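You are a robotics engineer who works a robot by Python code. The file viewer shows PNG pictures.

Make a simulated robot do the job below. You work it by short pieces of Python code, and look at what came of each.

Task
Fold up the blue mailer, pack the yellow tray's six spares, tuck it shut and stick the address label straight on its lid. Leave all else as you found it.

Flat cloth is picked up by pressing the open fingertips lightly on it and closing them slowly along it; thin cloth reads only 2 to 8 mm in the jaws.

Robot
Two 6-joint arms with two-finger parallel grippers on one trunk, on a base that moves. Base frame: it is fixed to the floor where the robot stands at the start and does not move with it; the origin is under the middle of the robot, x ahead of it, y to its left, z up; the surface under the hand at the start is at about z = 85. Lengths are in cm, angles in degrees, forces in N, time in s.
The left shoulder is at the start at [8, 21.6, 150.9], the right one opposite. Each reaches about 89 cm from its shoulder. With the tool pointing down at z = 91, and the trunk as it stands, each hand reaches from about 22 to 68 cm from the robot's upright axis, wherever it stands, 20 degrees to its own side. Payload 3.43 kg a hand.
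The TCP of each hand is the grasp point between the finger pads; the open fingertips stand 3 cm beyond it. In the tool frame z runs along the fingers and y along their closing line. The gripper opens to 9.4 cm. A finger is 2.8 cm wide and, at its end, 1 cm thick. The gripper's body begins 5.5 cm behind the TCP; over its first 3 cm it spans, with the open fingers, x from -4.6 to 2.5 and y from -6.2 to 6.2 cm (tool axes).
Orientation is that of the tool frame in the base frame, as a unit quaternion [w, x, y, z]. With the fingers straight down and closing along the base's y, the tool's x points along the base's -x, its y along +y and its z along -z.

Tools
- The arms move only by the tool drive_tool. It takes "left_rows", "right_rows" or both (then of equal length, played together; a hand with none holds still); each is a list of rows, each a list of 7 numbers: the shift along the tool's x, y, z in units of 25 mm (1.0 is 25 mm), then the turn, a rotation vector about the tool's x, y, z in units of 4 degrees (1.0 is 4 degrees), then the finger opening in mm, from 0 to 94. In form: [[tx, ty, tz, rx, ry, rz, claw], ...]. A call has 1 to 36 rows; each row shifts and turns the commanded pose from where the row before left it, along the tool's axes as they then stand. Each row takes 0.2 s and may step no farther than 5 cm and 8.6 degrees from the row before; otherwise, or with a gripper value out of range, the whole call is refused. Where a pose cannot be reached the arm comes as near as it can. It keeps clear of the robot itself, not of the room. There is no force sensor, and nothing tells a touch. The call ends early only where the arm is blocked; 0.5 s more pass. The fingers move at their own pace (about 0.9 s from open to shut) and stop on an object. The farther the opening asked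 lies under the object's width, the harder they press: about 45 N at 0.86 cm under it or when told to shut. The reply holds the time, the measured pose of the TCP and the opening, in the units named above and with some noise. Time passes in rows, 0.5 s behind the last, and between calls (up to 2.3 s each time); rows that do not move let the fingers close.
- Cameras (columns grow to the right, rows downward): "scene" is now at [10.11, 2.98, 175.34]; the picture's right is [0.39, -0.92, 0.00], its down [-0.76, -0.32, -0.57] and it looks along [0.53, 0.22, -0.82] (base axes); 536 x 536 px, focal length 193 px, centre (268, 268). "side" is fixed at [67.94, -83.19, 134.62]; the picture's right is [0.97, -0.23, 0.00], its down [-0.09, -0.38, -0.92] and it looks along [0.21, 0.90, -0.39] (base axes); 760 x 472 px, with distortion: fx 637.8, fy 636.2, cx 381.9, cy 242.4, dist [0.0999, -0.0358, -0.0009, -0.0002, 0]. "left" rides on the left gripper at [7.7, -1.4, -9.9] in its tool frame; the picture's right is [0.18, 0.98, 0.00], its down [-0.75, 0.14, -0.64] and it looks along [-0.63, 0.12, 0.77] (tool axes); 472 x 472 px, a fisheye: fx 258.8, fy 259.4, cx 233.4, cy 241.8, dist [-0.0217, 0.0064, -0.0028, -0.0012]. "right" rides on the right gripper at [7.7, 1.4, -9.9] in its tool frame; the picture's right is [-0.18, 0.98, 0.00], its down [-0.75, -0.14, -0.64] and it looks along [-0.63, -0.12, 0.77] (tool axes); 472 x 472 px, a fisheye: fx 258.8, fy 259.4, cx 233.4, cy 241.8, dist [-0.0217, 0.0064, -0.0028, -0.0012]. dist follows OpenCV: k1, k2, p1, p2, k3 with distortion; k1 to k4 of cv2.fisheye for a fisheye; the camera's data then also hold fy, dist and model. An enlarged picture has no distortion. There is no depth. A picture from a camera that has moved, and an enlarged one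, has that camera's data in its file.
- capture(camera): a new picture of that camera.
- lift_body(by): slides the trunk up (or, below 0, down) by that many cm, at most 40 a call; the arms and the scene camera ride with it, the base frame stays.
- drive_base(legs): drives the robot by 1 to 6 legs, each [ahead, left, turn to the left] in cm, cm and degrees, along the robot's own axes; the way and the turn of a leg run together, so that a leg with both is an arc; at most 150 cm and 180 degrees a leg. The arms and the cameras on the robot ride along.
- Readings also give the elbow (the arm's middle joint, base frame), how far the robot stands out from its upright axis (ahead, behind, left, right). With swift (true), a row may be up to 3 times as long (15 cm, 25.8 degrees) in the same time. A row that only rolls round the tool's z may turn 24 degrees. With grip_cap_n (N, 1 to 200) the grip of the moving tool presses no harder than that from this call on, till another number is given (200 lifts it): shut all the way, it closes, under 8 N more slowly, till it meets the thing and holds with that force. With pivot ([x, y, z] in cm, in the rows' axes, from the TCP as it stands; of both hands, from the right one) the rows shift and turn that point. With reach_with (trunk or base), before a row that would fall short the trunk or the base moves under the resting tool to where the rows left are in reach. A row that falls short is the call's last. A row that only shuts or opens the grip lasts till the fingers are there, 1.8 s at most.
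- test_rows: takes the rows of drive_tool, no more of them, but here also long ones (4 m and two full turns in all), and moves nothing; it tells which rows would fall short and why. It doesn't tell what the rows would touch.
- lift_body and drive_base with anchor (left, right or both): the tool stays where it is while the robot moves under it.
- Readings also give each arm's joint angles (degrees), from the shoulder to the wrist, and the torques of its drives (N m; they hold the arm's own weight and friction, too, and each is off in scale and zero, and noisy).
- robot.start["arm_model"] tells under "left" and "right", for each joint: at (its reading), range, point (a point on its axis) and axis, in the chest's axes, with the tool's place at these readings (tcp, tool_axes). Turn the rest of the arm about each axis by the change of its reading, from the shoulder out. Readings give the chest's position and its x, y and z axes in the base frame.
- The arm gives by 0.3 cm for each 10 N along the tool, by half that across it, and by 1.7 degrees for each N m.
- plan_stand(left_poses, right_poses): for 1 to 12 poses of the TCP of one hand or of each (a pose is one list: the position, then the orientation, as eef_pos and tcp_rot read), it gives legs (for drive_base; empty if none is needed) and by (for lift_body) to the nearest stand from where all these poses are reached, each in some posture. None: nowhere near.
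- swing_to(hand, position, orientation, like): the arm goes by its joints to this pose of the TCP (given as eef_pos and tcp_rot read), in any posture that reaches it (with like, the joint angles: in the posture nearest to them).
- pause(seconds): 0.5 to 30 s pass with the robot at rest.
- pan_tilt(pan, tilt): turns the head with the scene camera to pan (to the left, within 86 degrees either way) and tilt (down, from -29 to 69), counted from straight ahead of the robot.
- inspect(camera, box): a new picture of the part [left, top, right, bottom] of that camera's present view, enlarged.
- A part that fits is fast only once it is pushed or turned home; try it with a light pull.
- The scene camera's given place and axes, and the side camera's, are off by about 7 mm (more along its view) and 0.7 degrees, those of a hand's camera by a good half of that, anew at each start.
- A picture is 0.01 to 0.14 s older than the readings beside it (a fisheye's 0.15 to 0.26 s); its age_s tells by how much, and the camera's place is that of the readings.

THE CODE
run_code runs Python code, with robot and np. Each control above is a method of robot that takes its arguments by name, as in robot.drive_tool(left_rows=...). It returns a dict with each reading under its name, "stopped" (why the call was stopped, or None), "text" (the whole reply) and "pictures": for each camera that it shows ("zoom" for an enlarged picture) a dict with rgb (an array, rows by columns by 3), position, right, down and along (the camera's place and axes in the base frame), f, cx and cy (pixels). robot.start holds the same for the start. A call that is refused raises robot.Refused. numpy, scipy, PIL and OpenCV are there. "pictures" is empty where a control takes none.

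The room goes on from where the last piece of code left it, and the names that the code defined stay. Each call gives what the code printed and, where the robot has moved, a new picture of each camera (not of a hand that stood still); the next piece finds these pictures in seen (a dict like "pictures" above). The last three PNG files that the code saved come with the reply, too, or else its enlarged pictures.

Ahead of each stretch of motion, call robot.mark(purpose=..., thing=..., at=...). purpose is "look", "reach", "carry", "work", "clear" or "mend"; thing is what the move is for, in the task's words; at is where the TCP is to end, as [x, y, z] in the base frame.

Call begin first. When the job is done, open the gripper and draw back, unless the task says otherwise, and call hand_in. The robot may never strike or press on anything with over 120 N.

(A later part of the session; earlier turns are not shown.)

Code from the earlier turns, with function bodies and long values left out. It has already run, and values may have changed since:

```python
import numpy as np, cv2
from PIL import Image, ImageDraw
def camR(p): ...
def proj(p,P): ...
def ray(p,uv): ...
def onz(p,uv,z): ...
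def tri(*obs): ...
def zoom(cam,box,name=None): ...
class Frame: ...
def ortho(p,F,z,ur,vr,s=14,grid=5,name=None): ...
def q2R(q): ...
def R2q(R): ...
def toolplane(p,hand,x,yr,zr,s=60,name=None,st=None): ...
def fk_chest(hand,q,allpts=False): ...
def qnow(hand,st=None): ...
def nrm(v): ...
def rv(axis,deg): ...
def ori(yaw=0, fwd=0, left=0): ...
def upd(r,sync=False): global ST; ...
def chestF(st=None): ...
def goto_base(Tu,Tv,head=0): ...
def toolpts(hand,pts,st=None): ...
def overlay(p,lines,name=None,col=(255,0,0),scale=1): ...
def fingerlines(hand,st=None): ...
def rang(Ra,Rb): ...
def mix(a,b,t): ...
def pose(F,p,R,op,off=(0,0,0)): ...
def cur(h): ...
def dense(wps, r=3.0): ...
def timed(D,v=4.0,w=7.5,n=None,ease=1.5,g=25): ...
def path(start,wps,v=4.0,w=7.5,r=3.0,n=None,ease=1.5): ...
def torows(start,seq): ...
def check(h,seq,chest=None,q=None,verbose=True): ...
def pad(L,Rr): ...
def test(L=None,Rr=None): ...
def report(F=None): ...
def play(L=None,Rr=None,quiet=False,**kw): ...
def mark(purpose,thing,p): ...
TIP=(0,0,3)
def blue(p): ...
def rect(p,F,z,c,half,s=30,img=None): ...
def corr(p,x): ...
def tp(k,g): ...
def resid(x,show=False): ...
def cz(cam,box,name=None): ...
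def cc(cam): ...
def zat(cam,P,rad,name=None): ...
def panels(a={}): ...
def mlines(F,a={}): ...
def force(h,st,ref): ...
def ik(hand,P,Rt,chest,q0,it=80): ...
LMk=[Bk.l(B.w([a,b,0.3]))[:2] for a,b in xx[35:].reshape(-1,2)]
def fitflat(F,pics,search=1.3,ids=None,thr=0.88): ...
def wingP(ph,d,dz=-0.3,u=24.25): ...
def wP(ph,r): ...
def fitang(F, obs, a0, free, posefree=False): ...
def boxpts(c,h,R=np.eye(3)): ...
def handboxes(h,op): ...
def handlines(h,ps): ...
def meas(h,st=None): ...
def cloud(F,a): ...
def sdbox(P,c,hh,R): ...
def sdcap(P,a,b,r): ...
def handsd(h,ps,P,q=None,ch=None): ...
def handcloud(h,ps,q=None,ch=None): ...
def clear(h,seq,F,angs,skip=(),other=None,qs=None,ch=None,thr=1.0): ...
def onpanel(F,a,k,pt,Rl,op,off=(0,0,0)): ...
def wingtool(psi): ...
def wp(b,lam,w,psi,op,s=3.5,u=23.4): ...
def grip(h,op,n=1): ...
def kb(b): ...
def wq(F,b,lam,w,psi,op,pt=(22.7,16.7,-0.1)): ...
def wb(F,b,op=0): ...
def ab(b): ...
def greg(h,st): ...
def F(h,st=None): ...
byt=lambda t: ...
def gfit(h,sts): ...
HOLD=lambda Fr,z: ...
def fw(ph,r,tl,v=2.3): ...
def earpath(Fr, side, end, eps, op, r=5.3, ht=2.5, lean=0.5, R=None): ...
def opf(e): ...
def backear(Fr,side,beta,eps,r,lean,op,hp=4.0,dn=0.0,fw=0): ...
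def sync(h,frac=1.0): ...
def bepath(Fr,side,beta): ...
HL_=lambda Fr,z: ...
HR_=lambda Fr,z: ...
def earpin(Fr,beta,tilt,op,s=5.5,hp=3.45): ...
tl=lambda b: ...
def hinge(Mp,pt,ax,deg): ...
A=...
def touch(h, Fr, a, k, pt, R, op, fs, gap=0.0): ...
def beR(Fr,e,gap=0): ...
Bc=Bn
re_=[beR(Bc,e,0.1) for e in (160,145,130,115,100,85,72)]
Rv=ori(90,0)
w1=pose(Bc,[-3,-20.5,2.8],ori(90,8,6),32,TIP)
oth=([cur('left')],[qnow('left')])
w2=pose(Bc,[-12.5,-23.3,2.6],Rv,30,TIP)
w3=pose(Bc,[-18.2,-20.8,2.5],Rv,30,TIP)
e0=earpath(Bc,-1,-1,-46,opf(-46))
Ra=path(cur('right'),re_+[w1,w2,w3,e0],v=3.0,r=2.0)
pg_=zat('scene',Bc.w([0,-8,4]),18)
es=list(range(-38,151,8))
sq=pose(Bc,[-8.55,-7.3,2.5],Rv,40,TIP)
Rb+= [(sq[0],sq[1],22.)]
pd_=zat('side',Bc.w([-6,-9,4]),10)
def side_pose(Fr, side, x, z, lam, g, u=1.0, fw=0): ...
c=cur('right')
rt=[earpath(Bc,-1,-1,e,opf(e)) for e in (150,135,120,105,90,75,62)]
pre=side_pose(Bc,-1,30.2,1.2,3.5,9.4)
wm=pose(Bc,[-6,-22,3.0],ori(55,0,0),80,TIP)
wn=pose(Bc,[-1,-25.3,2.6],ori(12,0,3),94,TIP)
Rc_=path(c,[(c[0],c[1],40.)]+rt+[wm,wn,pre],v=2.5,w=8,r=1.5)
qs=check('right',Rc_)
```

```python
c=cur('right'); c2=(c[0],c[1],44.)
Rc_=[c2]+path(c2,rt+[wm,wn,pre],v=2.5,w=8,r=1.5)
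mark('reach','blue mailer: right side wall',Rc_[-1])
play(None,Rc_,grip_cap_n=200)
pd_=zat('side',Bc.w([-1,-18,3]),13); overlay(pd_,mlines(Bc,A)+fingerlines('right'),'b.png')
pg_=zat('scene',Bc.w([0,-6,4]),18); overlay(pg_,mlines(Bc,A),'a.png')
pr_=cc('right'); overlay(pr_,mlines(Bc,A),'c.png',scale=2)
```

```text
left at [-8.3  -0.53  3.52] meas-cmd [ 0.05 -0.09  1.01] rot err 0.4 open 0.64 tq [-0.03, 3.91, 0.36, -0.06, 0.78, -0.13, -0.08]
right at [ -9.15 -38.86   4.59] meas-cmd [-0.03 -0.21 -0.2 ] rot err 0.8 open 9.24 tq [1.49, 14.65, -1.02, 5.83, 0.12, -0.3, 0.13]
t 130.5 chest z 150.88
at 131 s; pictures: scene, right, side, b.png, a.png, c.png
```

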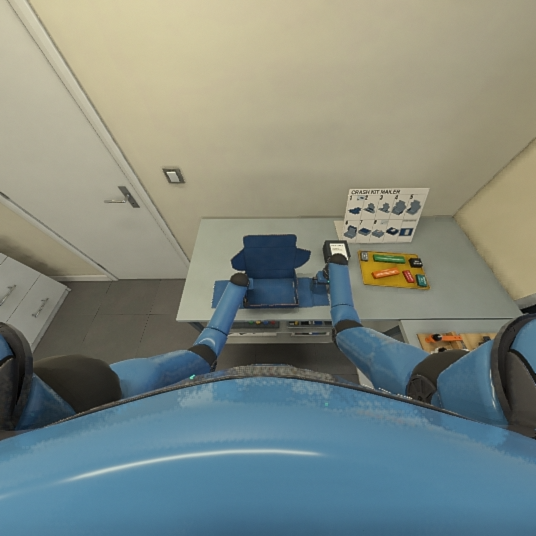

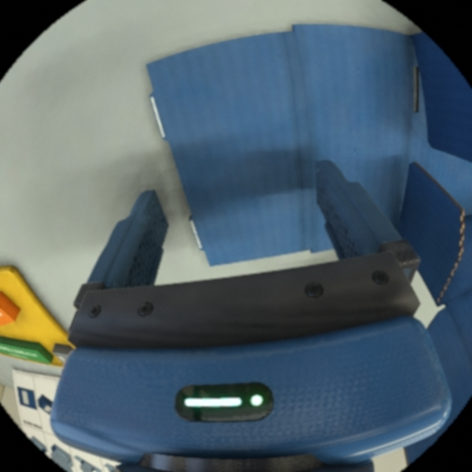

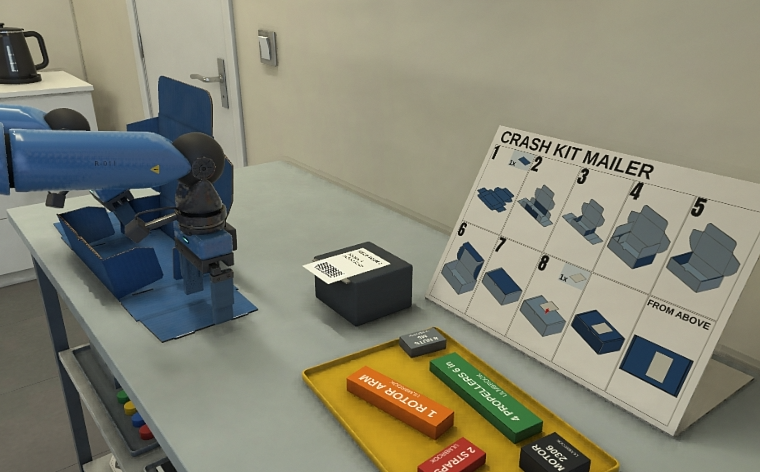

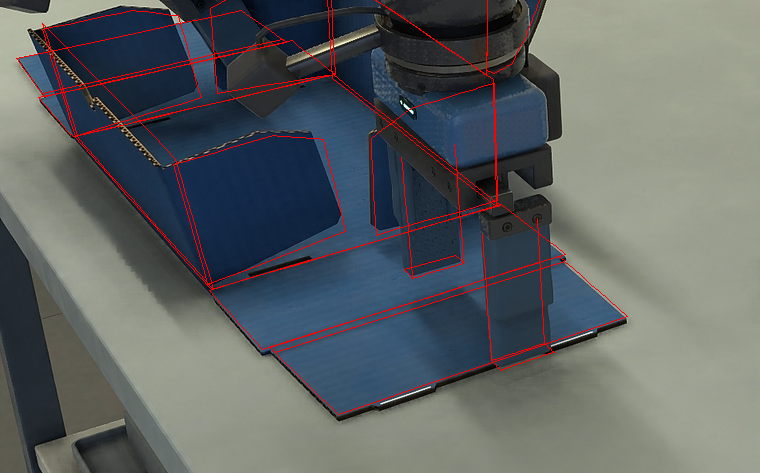

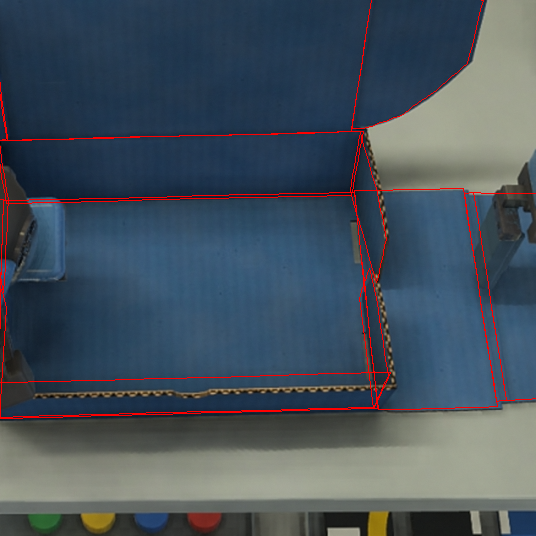

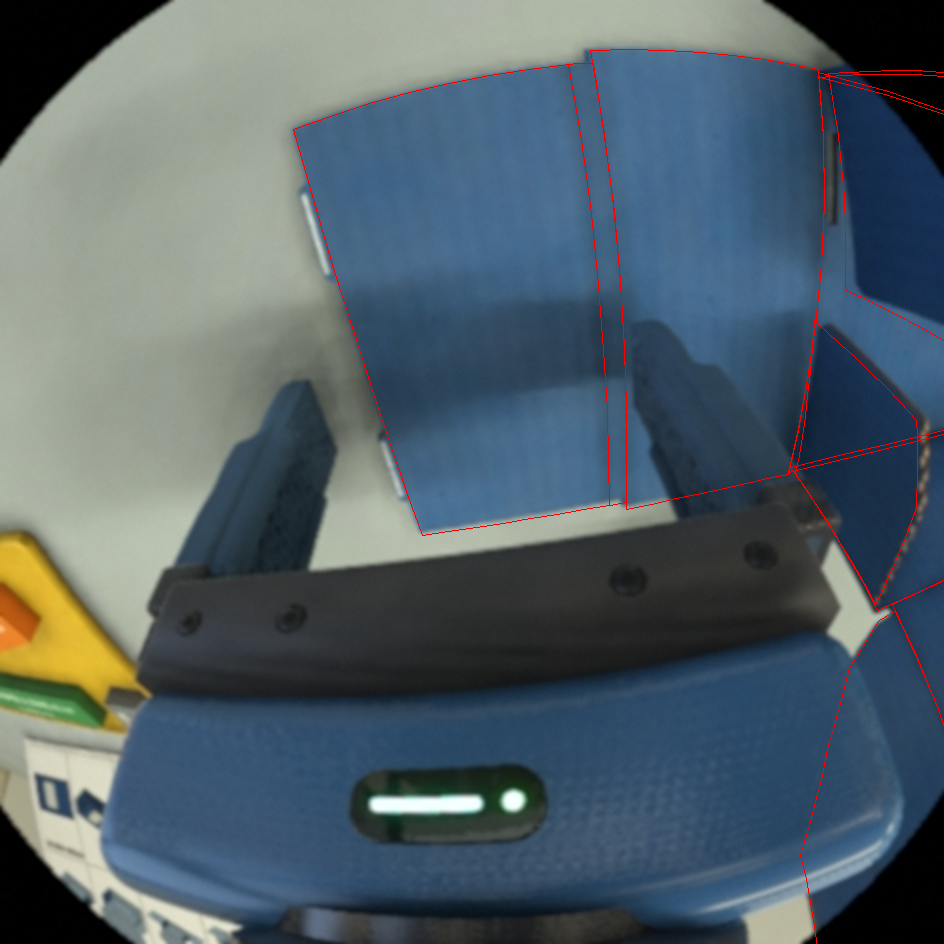

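```python
obs=[(pd_,'f',(-16,-12.5,-0.15),np.array([165,166.])),(pd_,'efR',(-14.2,-20.2,-0.15),np.array([309,133.])),(pd_,'efR',(-8.5,-20.2,-0.15),np.array([341,220.])),
     (pg_,'f',(-16,-12.5,-0.15),np.array([393,386.])),(pg_,'efR',(-14.2,-20.2,-0.15),np.array([378,276.])),(pg_,'f',(-16,0,-0.15),np.array([196,392.]))]
a_,_=fitang(Bc,obs,A,['f','efR'])
A.update(f=a_['f'],efR=a_['efR'])
o=panels(A); print(np.round(o['efR'],2)); print(np.round(o['ebR'],2))
p1=zat('side',Bc.w([-3,-12.5,5]),6.5); overlay(p1,mlines(Bc,A),'b.png')
p2=zat('scene',Bc.w([-2,-12.5,5]),9); overlay(p2,mlines(Bc,A),'a.png')
```

```text
{'b': 85.5, 'lid': -2.0, 'wL': 35.0, 'f': 79.3, 'efR': 91.1, 'efL': 92.0, 'ebL': 90.0, 'ebR': 82.0} T [-10.54 -12.99   0.31] 25.4 res [-0.4  -0.    0.1  -0.03  0.16  0.08 -0.04  0.08 -0.13 -0.19 -0.47  0.04]
[[ -8.26 -12.35   0.14]
 [ -0.69 -12.21   1.57]
 [ -1.75 -12.21   7.17]
 [ -4.42 -12.25   7.84]
 [ -9.59 -12.35   7.22]
 [ -8.26 -12.35   0.14]]
[[  8.2  -12.35   0.15]
 [  0.6  -13.42   0.75]
 [  1.05 -13.42   6.43]
 [  3.61 -13.08   7.38]
 [  8.77 -12.35   7.33]
 [  8.2  -12.35   0.15]]
at 131 s; pictures: b.png, a.png
```

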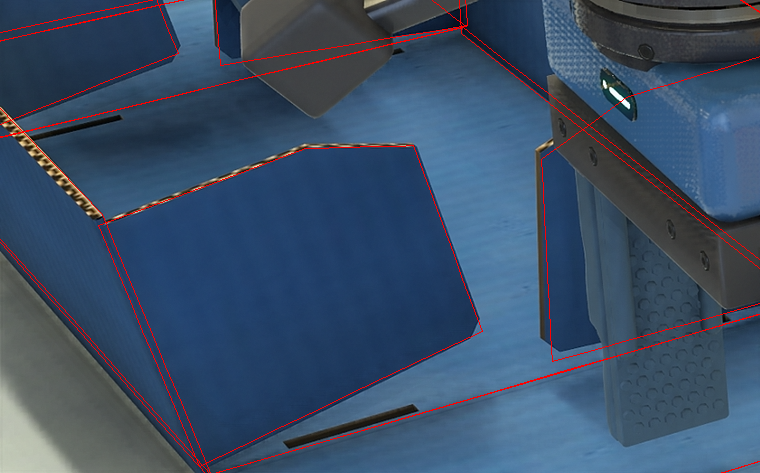

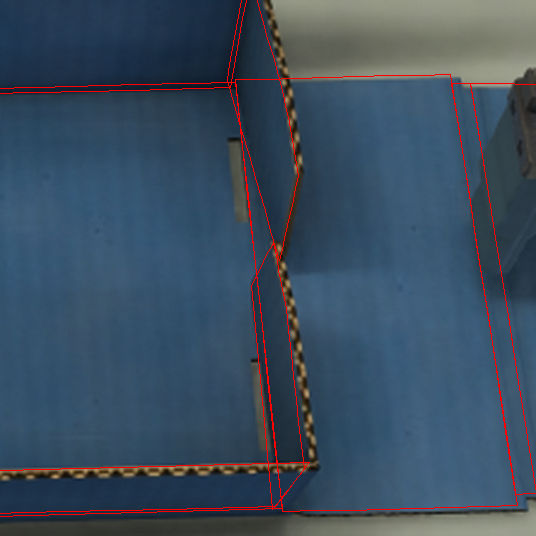

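```python
from scipy.optimize import minimize
def flap2(a,n=40):
    s,r,i=np.radians(a); P0=np.array([12.68,-0.15]); d=lambda t:np.array([np.cos(t),np.sin(t)])
    P1=P0+7.92*d(s); P2=P1+0.7*d(s+r); P3=P2+7.55*d(s+r+i)
    return np.concatenate([np.linspace(P0,P1,n),np.linspace(P1,P2,5),np.linspace(P2,P3,n)]),(P0,P1,P2,P3)
def fing2(x,z,lam,g):
    l=np.radians(lam); back=np.array([np.sin(l),np.cos(l)]); inn=np.array([-np.cos(l),np.sin(l)]); o=np.array([x,z])
    B=[(-0.5,1.45,0.5,1.45),(-0.72,5.7,0.72,2.8),(g+0.5,1.45,0.5,1.45),(g+0.72,5.7,0.72,2.8),(g/2,11,5.3,2.5)]
    return o,inn,back,B
def sd2(P,f):
    o,inn,back,B=f; a=(P-o)@inn; b=(P-o)@back; out=[]
    for ca,cb,ha,hb in B:
        q=np.stack([np.abs(a-ca)-ha,np.abs(b-cb)-hb],-1); out.append(np.linalg.norm(np.maximum(q,0),axis=1)+np.minimum(q.max(1),0))
    return np.min(out,0)-0.15
def sim2(W,a0=(0,0,0),set0=(0,0,0),k=0.3,step=0.15):
    a=np.array(a0,float); st=np.array(set0,float); out=[]; W=np.array(W,float)
    for w0,w1 in zip(W[:-1],W[1:]):
        n=int(max(np.linalg.norm((w1-w0)[:2]),abs(w1-w0)[2]*0.15,abs(w1-w0)[3])/step)+1
        for t in np.linspace(0,1,n+1)[1:]:
            f=fing2(*(w0+(w1-w0)*t))
            E=lambda a:0.5*k*np.sum((a-st)**2)*np.pi/180+0.5*60*np.sum(np.minimum(sd2(flap2(a)[0],f),0)**2)+0.02*np.sum((a-ap)**2)*np.pi/180
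            ap=a.copy(); a=minimize(E,a,bounds=[(0,91),(-30,130),(-30,130)],method='L-BFGS-B').x
            st=np.maximum(st,0.62*(a-21.5))
        P=flap2(a)[0]; out.append((w1,a.copy(),st.copy())); print(w1,'angles',a.round(0),'abs %.0f'%a.sum(),'set',st.round(0),'edge',P[-1].round(1),'pen %.2f'%sd2(P,f).min())
    return out
def draw2(out,name,s=14):
    n=len(out); c=5; im=Image.new('RGB',(c*24*s,((n+c-1)//c)*22*s),'white'); d=ImageDraw.Draw(im)
    for j,(w,a,st) in enumerate(out):
        ox=(j%c)*24*s; oy=(j//c+1)*22*s-s; tp=lambda p:(ox+(p[0]-4)*s*0.8,oy-p[1]*s*0.8)
        d.line([tp(p) for p in flap2(a)[1]],fill='blue',width=3); d.line([tp((4,0)),tp((33,0))],fill='gray'); d.line([tp((12.35,0.3)),tp((12.35,7.5))],fill='green')
        o,inn,back,B=fing2(*w)
        for ca,cb,ha,hb in B: d.polygon([tp(o+inn*(ca+p*ha)+back*(cb+q*hb)) for p,q in((1,1),(1,-1),(-1,-1),(-1,1))],outline='red')
    im.save(name)
W1=[(27.9,2.6,6,9.4),(26.8,3.6,10,9.4),(25.4,5.0,18,9.4),(23.5,6.6,28,9.0),(20,9.0,42,8),(16,10.6,53,7),(12.8,11.3,58,6.3),(10.4,11.2,60,6.0),(10.4,11.2,60,4.5)]
W2=[(11.9,9.6,55,4.6),(13.0,8.0,47,5.0),(12.95,5.8,42,5.5),(12.9,5.6,20,5.5),(12.9,5.2,0,5.5),(12.9,3.6,0,4.2),(12.9,2.2,0,2.6),(12.9,1.2,0,1.1)]
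out=sim2(W1+W2,a0=(0,11,11)); draw2(out,'a.png')
```

```text
[26.8  3.6 10.   9.4] angles [0. 0. 0.] abs 0 set [0. 0. 0.] edge [28.8 -0.1] pen 3.43
[25.4  5.  18.   9.4] angles [0. 0. 0.] abs 0 set [0. 0. 0.] edge [28.8 -0.1] pen 4.69
[23.5  6.6 28.   9. ] angles [0. 0. 0.] abs 0 set [0. 0. 0.] edge [28.8 -0.1] pen 6.13
[20.  9. 42.  8.] angles [0. 0. 0.] abs 0 set [0. 0. 0.] edge [28.8 -0.1] pen 8.33
[16.  10.6 53.   7. ] angles [0. 0. 0.] abs 0 set [0. 0. 0.] edge [28.8 -0.1] pen 9.80
[12.8 11.3 58.   6.3] angles [0. 0. 0.] abs 0 set [0. 0. 0.] edge [28.8 -0.1] pen 10.45
[10.4 11.2 60.   6. ] angles [0. 0. 0.] abs 0 set [0. 0. 0.] edge [28.8 -0.1] pen 10.48
[10.4 11.2 60.   4.5] angles [0. 0. 0.] abs 0 set [0. 0. 0.] edge [28.8 -0.1] pen 10.48
[11.9  9.6 55.   4.6] angles [0. 0. 0.] abs 0 set [0. 0. 0.] edge [28.8 -0.1] pen 8.78
[13.  8. 47.  5.] angles [0. 0. 0.] abs 0 set [0. 0. 0.] edge [28.8 -0.1] pen 7.27
[12.95  5.8  42.    5.5 ] angles [0. 0. 0.] abs 0 set [0. 0. 0.] edge [28.8 -0.1] pen 5.13
[12.9  5.6 20.   5.5] angles [0. 0. 0.] abs 0 set [0. 0. 0.] edge [28.8 -0.1] pen 5.26
[12.9  5.2  0.   5.5] angles [0. 0. 0.] abs 0 set [0. 0. 0.] edge [28.8 -0.1] pen 5.20
[12.9  3.6  0.   4.2] angles [0. 0. 0.] abs 0 set [0. 0. 0.] edge [28.8 -0.1] pen 3.60
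[12.9  2.2  0.   2.6] angles [0. 0. 0.] abs 0 set [0. 0. 0.] edge [28.8 -0.1] pen 2.20
[12.9  1.2  0.   1.1] angles [0. 0. 0.] abs 0 set [0. 0. 0.] edge [28.8 -0.1] pen 1.20
at 131 s; pictures: a.png
```

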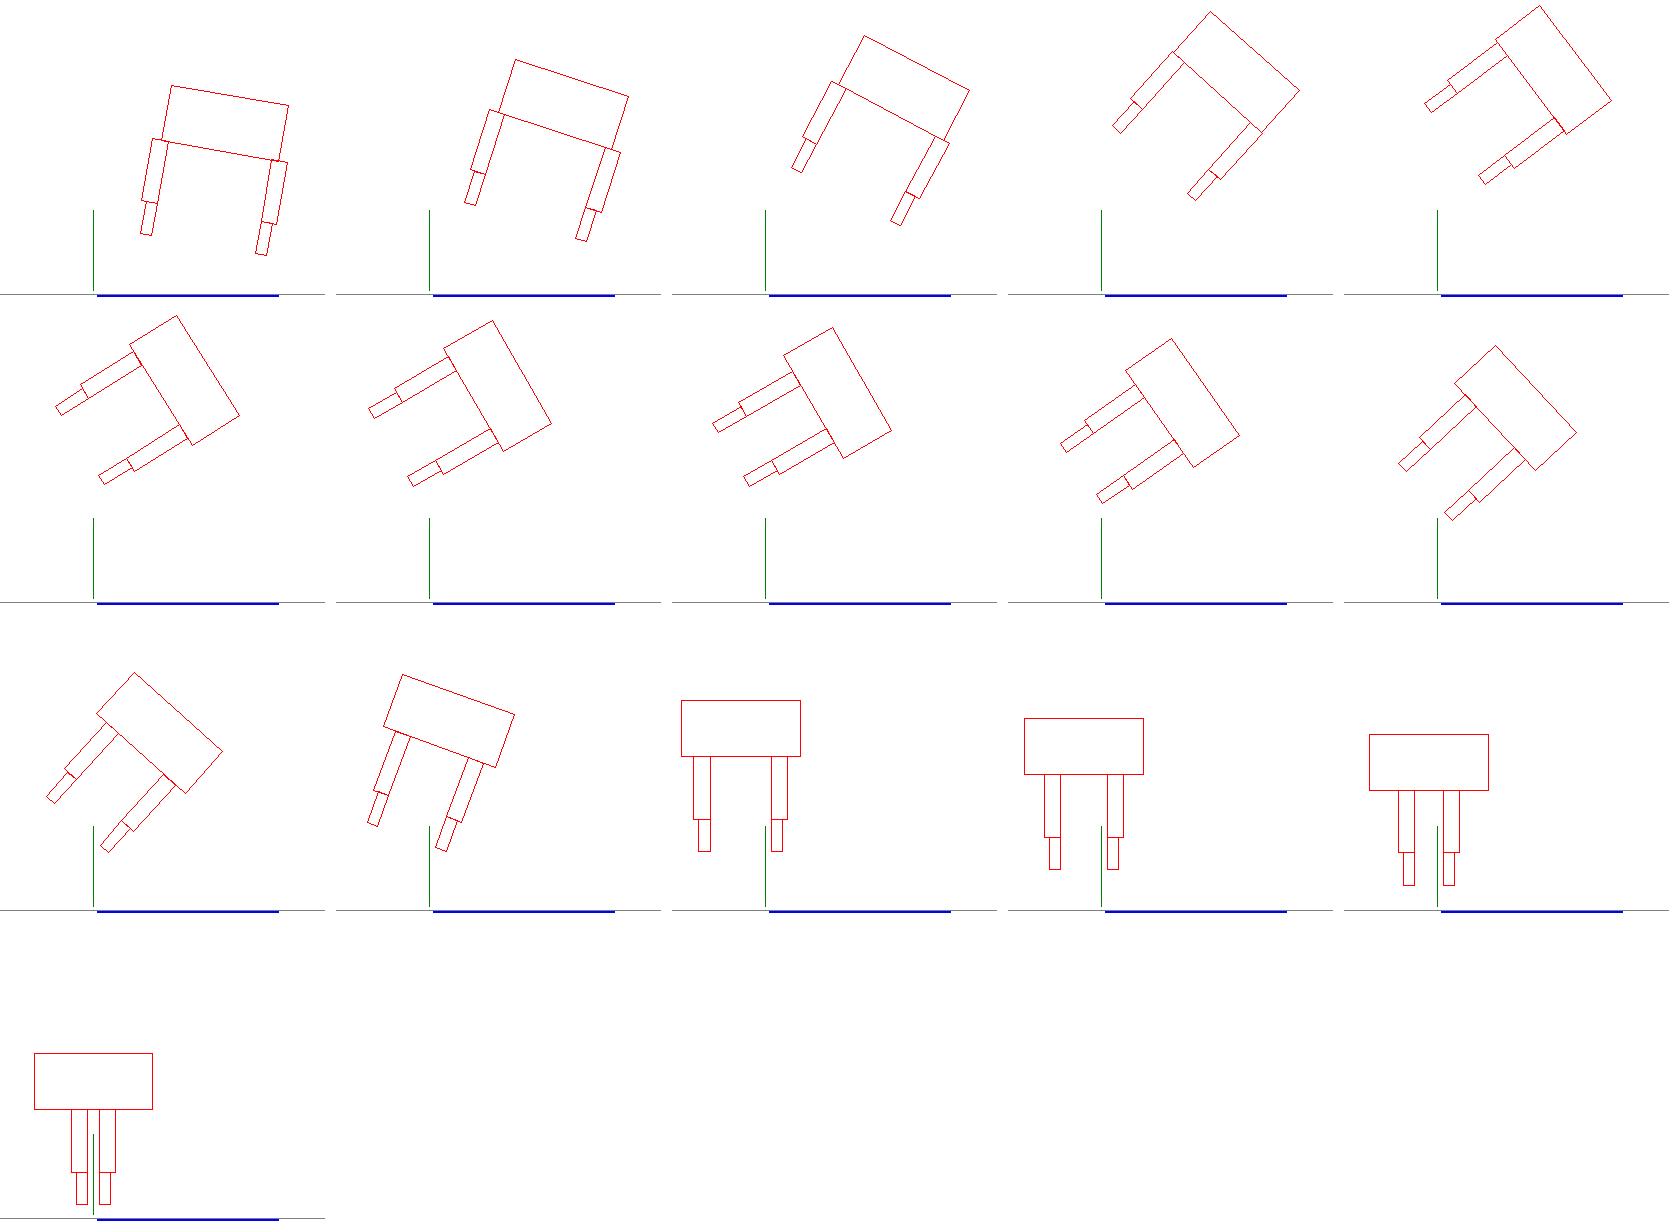

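```python
def sim2(W,a0=(0,0,0),set0=(0,0,0),k=0.3,step=0.12,smax=91):
    a=np.array(a0,float); st=np.array(set0,float); out=[]; W=np.array(W,float); lo=np.array([0,-30,-30]); hi=np.array([smax,130,130]); dl=np.array([0.5,0.6,0.6])
    for w0,w1 in zip(W[:-1],W[1:]):
        n=int(max(np.linalg.norm((w1-w0)[:2]),abs(w1-w0)[2]*0.15,abs(w1-w0)[3])/step)+1
        for t in np.linspace(0,1,n+1)[1:]:
            f=fing2(*(w0+(w1-w0)*t))
            E=lambda a:0.5*k*np.sum((a-st)**2)*np.pi/180+0.5*100*np.sum(np.minimum(sd2(flap2(a,25)[0],f),0)**2)
            for it in range(6):
                ap=a.copy(); a=minimize(E,a,bounds=list(zip(np.maximum(lo,a-dl),np.minimum(hi,a+dl))),method='L-BFGS-B',options={'maxiter':8}).x
                if np.abs(a-ap).max()<0.3: break
            st=np.maximum(st,0.62*(a-21.5))
        P=flap2(a)[0]; out.append((w1,a.copy(),st.copy())); print(w1,'angles',a.round(0),'abs %.0f'%a.sum(),'set',st.round(0),'edge',P[-1].round(1),'pen %.2f'%sd2(P,f).min())
    return out
import time; t0=time.time()
out=sim2(W1[1:]+W2,a0=(10,14,14),step=0.2); draw2(out,'a.png'); print(time.time()-t0)
```

```text
[25.4  5.  18.   9.4] angles [20. 12. 11.] abs 43 set [0. 0. 0.] edge [26.2  8.1] pen -0.01
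[23.5  6.6 28.   9. ] angles [26. 13. 12.] abs 52 set [3. 0. 0.] edge [25.   9.7] pen -0.00
[20.  9. 42.  8.] angles [45. 12. 11.] abs 68 set [14.  0.  0.] edge [21.6 13. ] pen -0.06
[16.  10.6 53.   7. ] angles [68. 11.  8.] abs 87 set [29.  0.  0.] edge [16.2 15.4] pen -0.06
[12.8 11.3 58.   6.3] angles [82. 15. 12.] abs 109 set [38.  0.  0.] edge [11.3 15.5] pen -0.04
[10.4 11.2 60.   6. ] angles [91. 21. 16.] abs 128 set [43.  0.  0.] edge [ 7.6 14.3] pen -0.04
[10.4 11.2 60.   4.5] angles [91. 21. 16.] abs 128 set [43.  0.  0.] edge [ 7.6 14.3] pen -0.04
[11.9  9.6 55.   4.6] angles [89. 19. 16.] abs 125 set [43.  0.  0.] edge [ 8.2 14.6] pen -0.00
[13.  8. 47.  5.] angles [90. 24. 20.] abs 133 set [43.  1.  0.] edge [ 7.3 13.9] pen -0.01
[12.95  5.8  42.    5.5 ] angles [90. 41. 31.] abs 162 set [43. 12.  6.] edge [ 5.1 10.7] pen -0.06
[12.9  5.6 20.   5.5] angles [91. 56. 43.] abs 190 set [43. 21. 13.] edge [4.5 6.8] pen -0.08
[12.9  5.2  0.   5.5] angles [89. 65. 57.] abs 212 set [43. 27. 22.] edge [5.7 4.1] pen -0.05
[12.9  3.6  0.   4.2] angles [89. 74. 69.] abs 233 set [43. 32. 30.] edge [7.5 2. ] pen -0.06
[12.9  2.2  0.   2.6] angles [89. 85. 79.] abs 254 set [43. 40. 36.] edge [9.9 0.6] pen -0.04
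[12.9  1.2  0.   1.1] angles [89. 91. 89.] abs 269 set [43. 43. 42.] edge [11.9  0.2] pen -0.01
10.387231588363647
at 131 s; pictures: a.png
```

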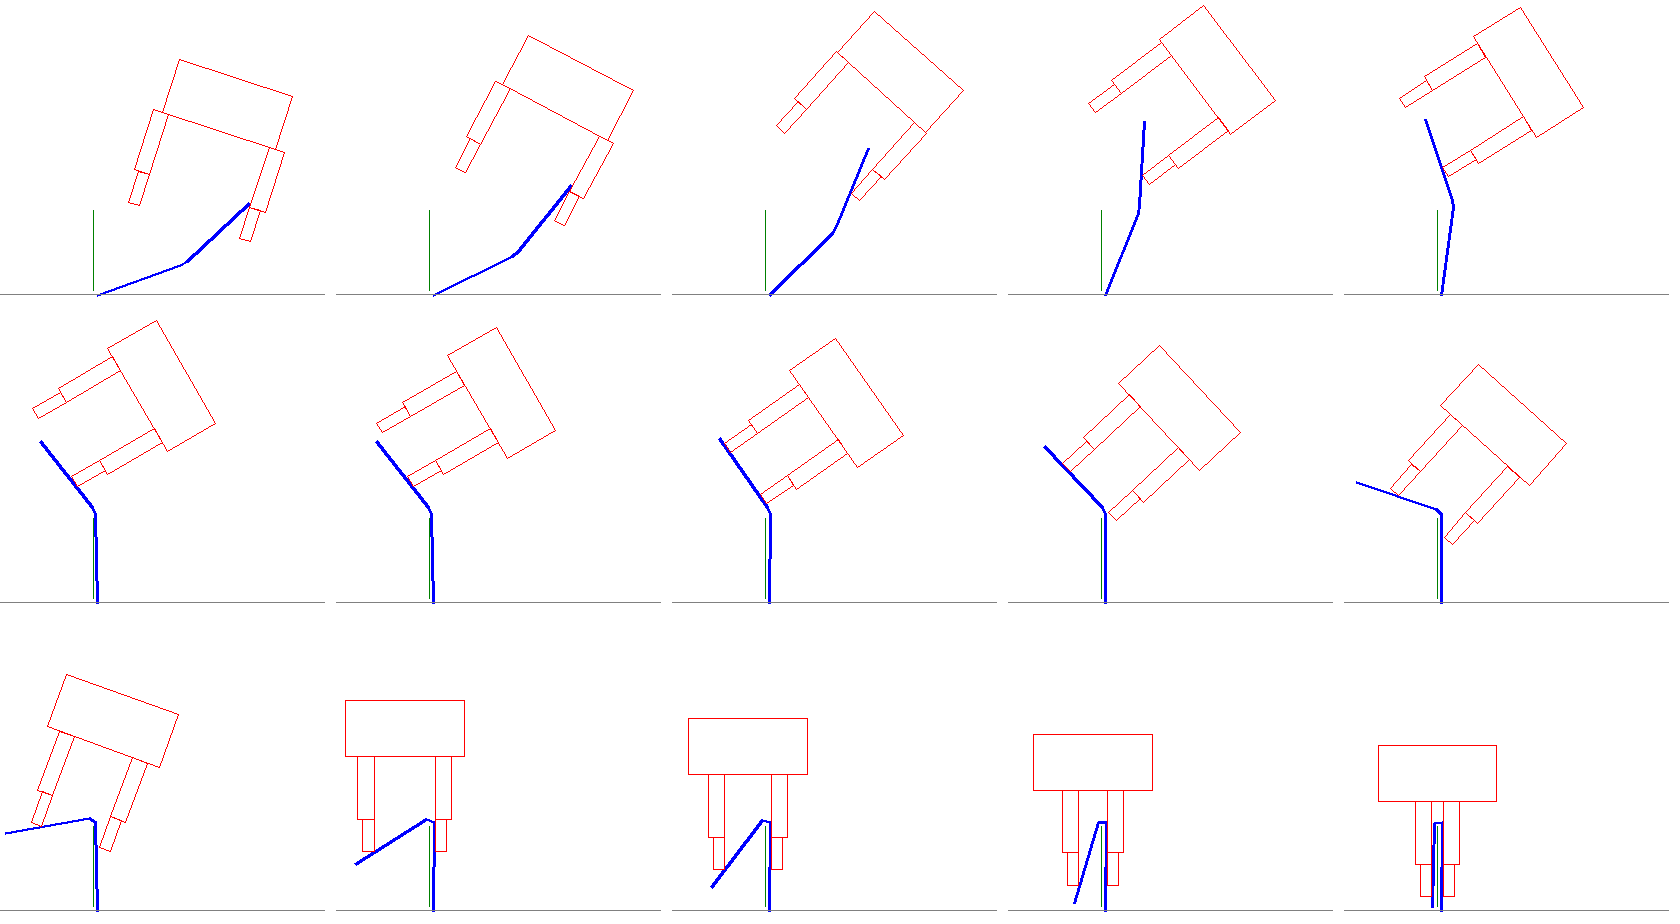

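```python
SP=lambda w,side=-1,Fr=None,u=1.0: side_pose(Fr or Bc,side,*w,u=u)
W0=[(29.6,-0.42,3.5,9.4),(28.2,-0.42,3.5,9.4)]
W0b=[(28.12,0.5,3.5,9.4),(27.9,1.5,4,9.4),(27.45,2.6,6,9.4),(26.7,3.6,10,9.4)]
s0=path(cur('right'),[SP(W0[0])],v=1.2,ease=1)+path(SP(W0[0]),[SP(W0[1])],v=0.6,ease=1)
s1=path(s0[-1],[SP(w) for w in W0b],v=0.8,r=0.3)
s2=path(s1[-1],[SP(w) for w in W1[2:]],v=2.2,w=7,r=1.0)
s3=path(s2[-1],[SP(w) for w in W2],v=1.5,w=6,r=0.3)
al=s0+s1+s2+s3; print(len(s0),len(s1),len(s2),len(s3))
qs=check('right',al); test(None,al)
r_=clear('right',al,Bc,A,skip=('sR','rR','iR'),other=oth,qs=qs,thr=1.5)
```

```text
7 8 11 16
right rows 42 ik err 0.01 margin 13 jump 6 lowest(elbow/wrist/cam) 11.6 q end [-10.  17.  66.  -0. -83.   9.]
every row is in reach
right clearance {'bench': (-0.2, 2), 'other hand': (12.2, 37), ('ebR', 'tip-'): (-0.6, 37), ('efR', 'tip-'): (0.5, 40), ('ebR', 'fin-'): (-0.8, 39), ('efR', 'fin-'): (0.7, 41), ('efR', 'tip+'): (0.5, 41), ('efR', 'fin+'): (0.7, 41), ('base', 'tip+'): (1.2, 41), ('base', 'tip-'): (1.2, 41), ('ebR', 'tip+'): (1.4, 41), ('ebR', 'fin+'): (1.4, 41)}
at 131 s; pictures: scene, side
```

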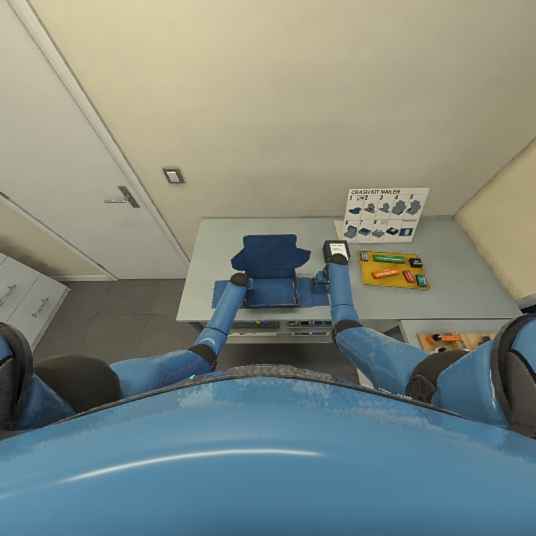

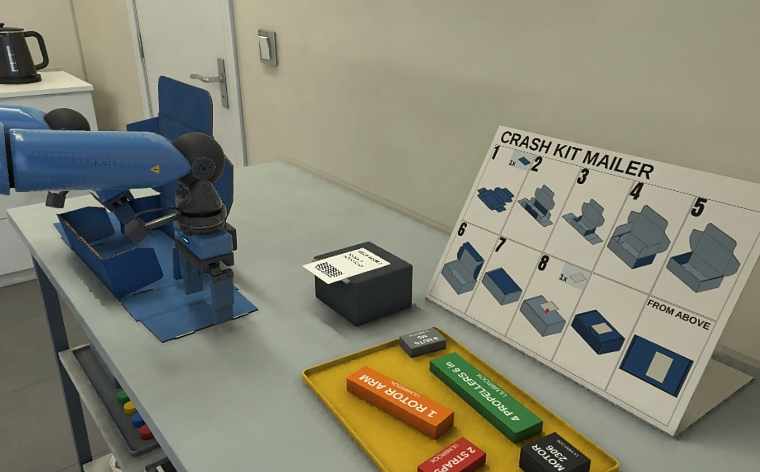

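```python
mark('reach','blue mailer: right side wall',s0[-1])
play(None,s0)
print(F('left'),F('right'))
pd_=zat('side',Bc.w([1,-26,1]),7); overlay(pd_,mlines(Bc,A)+fingerlines('right'),'b.png')
pr_=zat('right',Bc.w([1,-28,0]),7); overlay(pr_,mlines(Bc,A),'c.png')
```

```text
left at [-8.29 -0.53  3.52] meas-cmd [ 0.06 -0.09  1.01] rot err 0.4 open 0.64 tq [-1.23, 3.58, 0.27, -0.02, 1.74, 0.12, -0.16]
right at [ -9.29 -37.37   3.34] meas-cmd [-0.13 -0.72  0.17] rot err 1.1 open 9.37 tq [-4.47, 11.25, -0.87, 3.96, 2.92, -0.64, 0.17]
t 132.1 chest z 150.91
[-2.89  5.53 17.84] [  0.2  -13.33   5.04]
at 132 s; pictures: scene, right, side, b.png, c.png
```

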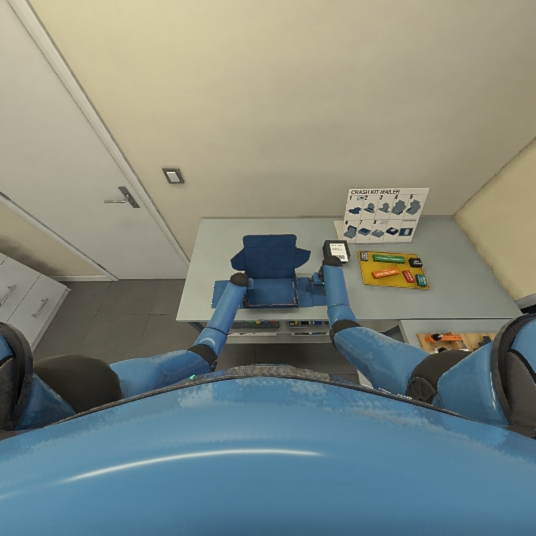

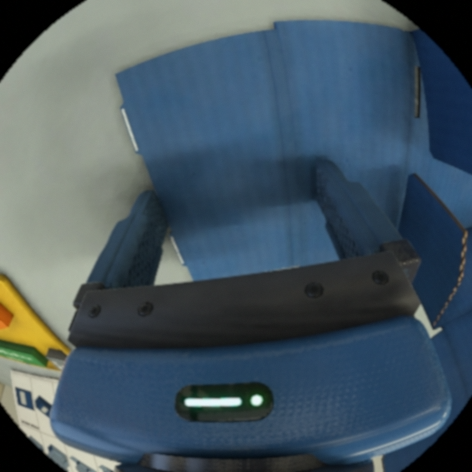

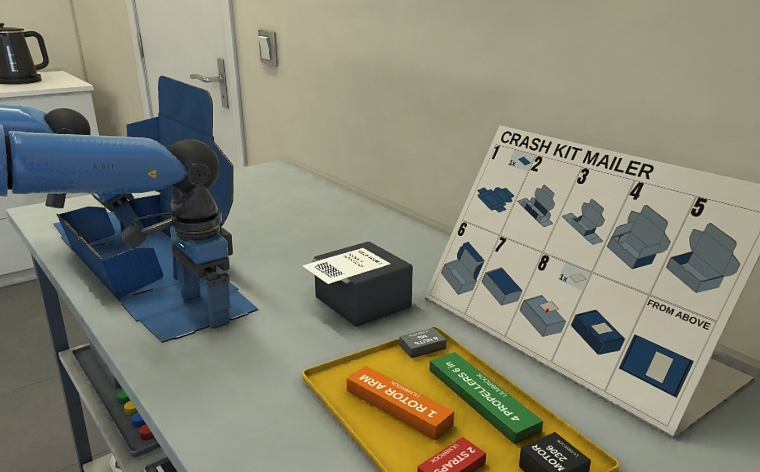

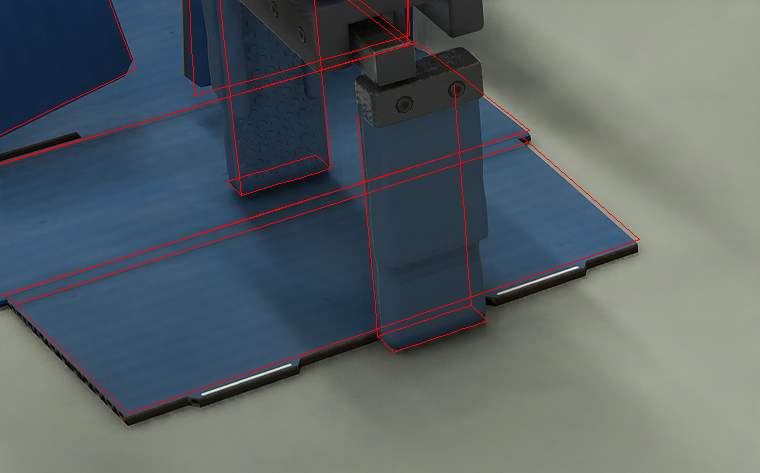

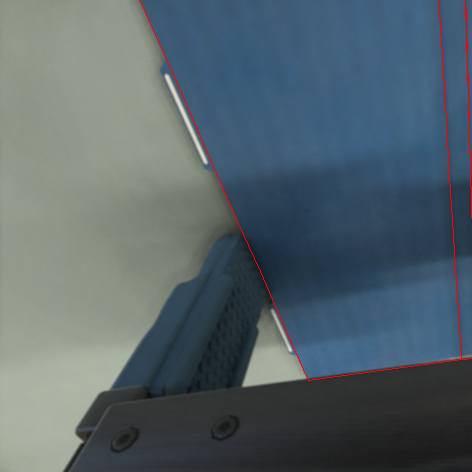

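```python
mark('work','blue mailer: right side wall',s2[-1])
play(None,s1)
print(F('left'),F('right'))
pd_=zat('side',Bc.w([1,-22,3]),10); overlay(pd_,mlines(Bc,A)+fingerlines('right'),'b.png')
```

```text
left at [-8.19 -0.47  3.56] meas-cmd [ 0.15 -0.03  1.05] rot err 0.5 open 0.64 tq [-3.43, 3.51, 0.23, 0.36, 2.07, -0.13, -0.07]
right at [ -9.14 -36.4    7.76] meas-cmd [ 0.03 -0.84  0.08] rot err 1.9 open 9.39 tq [-7.53, 10.61, -0.8, 3.64, 4.32, -0.38, 0.08]
t 134.0 chest z 150.8
[ 0.53  8.38 14.76] [ -1.94 -19.9    7.63]
at 134 s; pictures: scene, right, side, b.png
```

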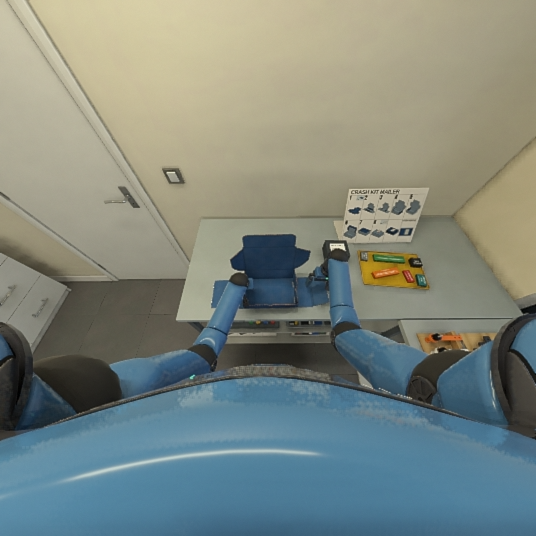

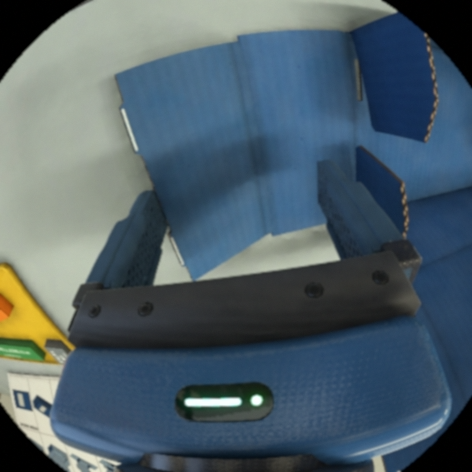

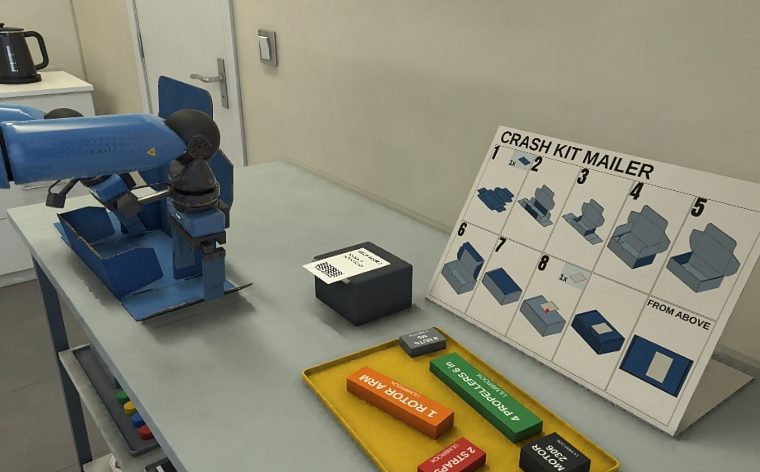

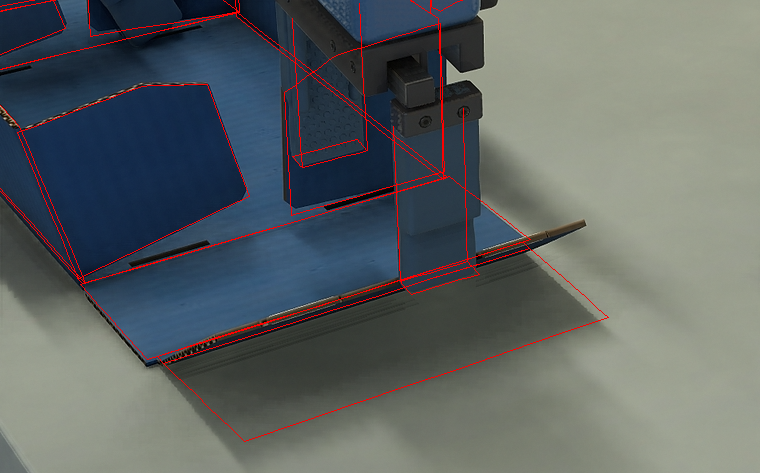

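```python
def steps(seq,op0,mn=3.2):
    out=[]; last=op0
    for i,(p,R,o) in enumerate(seq):
        if abs(o-last)>=mn or (i==len(seq)-1 and abs(o-last)>1e-6 and False): last=o
        out.append((p,R,last))
    return out
W1=[(26.4,4.3,20,9.4),(25.0,5.5,28,9.4),(23.3,6.9,34,9.4),(20,9.1,44,8.4),(16,10.7,53,7.2),(12.8,11.3,58,6.4),(10.4,11.2,60,6.0)]
s2=steps(path(cur('right'),[SP(w) for w in W1],v=2.0,w=5,r=1.0),94)
print([round(s[2]) for s in s2]); test(None,s2)
play(None,s2)
print(F('left'),F('right'))
pd_=zat('side',Bc.w([1,-13,7]),12); overlay(pd_,mlines(Bc,dict(A,sR=90,rR=21,iR=17))+fingerlines('right'),'b.png')
pg_=zat('scene',Bc.w([0,-8,6]),15); overlay(pg_,mlines(Bc,dict(A,sR=90,rR=21,iR=17)),'a.png')
```

```text
[94, 94, 94, 94, 94, 94, 88, 83, 77, 71, 65, 61, 61]
every row is in reach
left at [-8.19 -0.46  3.56] meas-cmd [ 0.16 -0.02  1.05] rot err 0.4 open 0.64 tq [-1.05, 3.02, 0.46, 0.59, 1.25, -0.11, -0.17]
right at [ -9.42 -24.51  15.48] meas-cmd [-0.07 -0.04 -0.13] rot err 0.7 open 6.07 tq [1.89, 15.16, -0.9, 5.6, 1.0, -0.54, 0.16]
t 137.0 chest z 150.83
[-0.34  3.82 14.33] [ 0.47  0.59 -0.59]
at 137 s; pictures: scene, right, side, b.png, a.png
```

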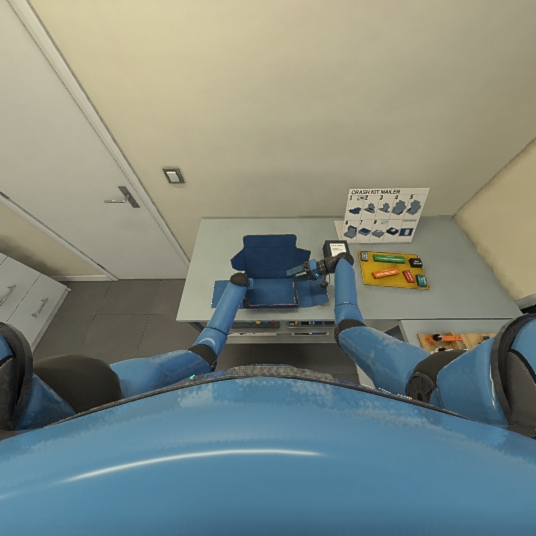

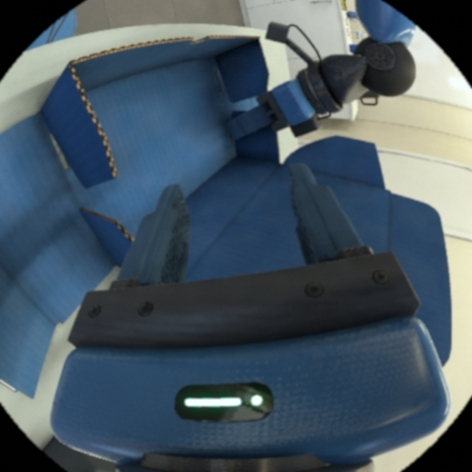

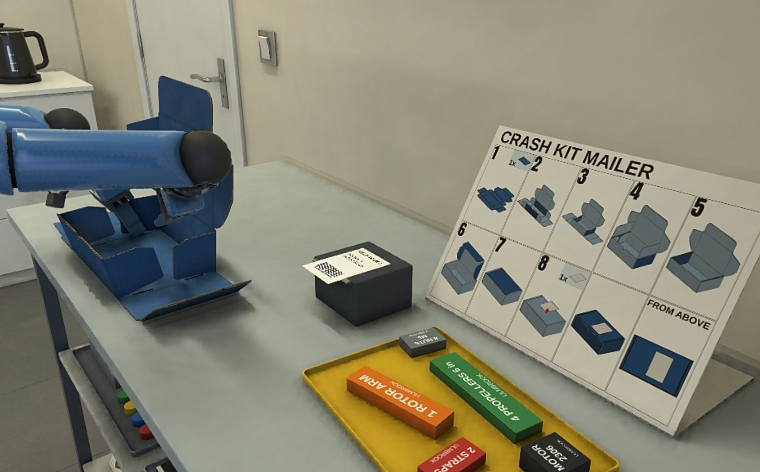

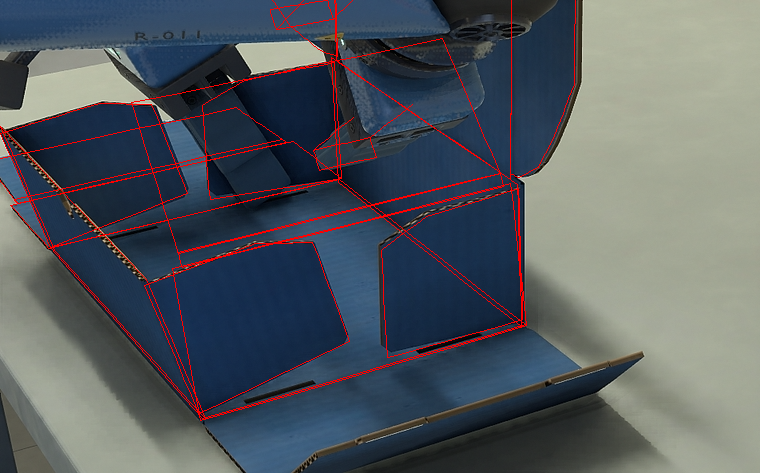

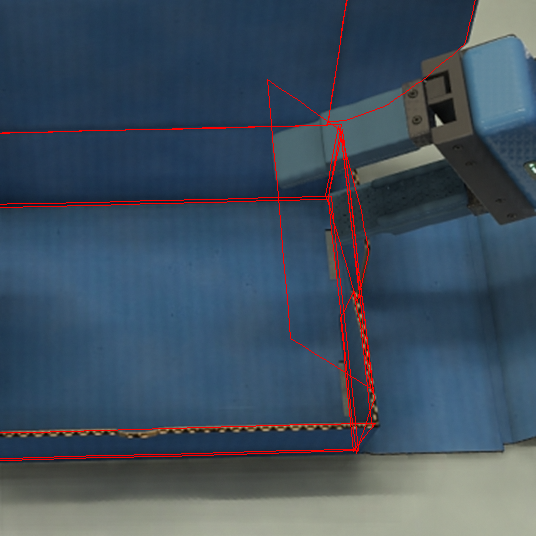

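```python
pics=[zat('side',Bc.w([0,-17,0]),10),zat('scene',Bc.w([0,-17,0]),13),zat('scene',Bc.w([0,20,0]),15)]
Bn=fitflat(Bc,pics,ids=[0,1,2,3,4,5,8,9,10,11]); print(Bc.l(Bn.o),Bn.deg-Bc.deg)
p1=zat('side',Bn.w([-6,-22,1.5]),4.5); overlay(p1,mlines(Bn,dict(A,rR=18,iR=18)),'b.png')
p2=zat('side',Bn.w([0,-22,1.5]),9); overlay(p2,mlines(Bn,dict(A,rR=18,iR=18)),'c.png')
p3=zat('scene',Bn.w([-3,-22,1.5]),8); overlay(p3,mlines(Bn,dict(A,rR=18,iR=18)),'a.png')
print(LMk)
```

```text
n 2 median res 0.01 centre T [-10.43 -13.02   0.31] heading 25.44
[ 0.12 -0.03  0.  ] -0.00028923656304158385
[array([ 4.28, 12.11]), array([-4.42, 12.14]), array([  4.16, -12.26]), array([ -4.47, -12.22]), array([ 7.49, 28.86]), array([-7.78, 28.82]), array([  7.44, -28.91]), array([ -7.77, -28.85]), array([ 7.87, 20.36]), array([-8.19, 20.31]), array([  7.97, -20.52]), array([ -8.51, -20.44]), array([14.43, 19.91]), array([ 14.52, -20.2 ]), array([-14.52,  20.05]), array([-14.68, -20.1 ]), array([-15.69,  -0.03]), array([28.82, 18.53]), array([ 28.68, -18.64]), array([38.16, 10.5 ]), array([ 38.24, -10.82]), array([31.61, 11.5 ]), array([ 31.42, -11.59]), array([15.81, 13.21]), array([ 15.74, -13.28])]
at 137 s; pictures: b.png, c.png, a.png
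```

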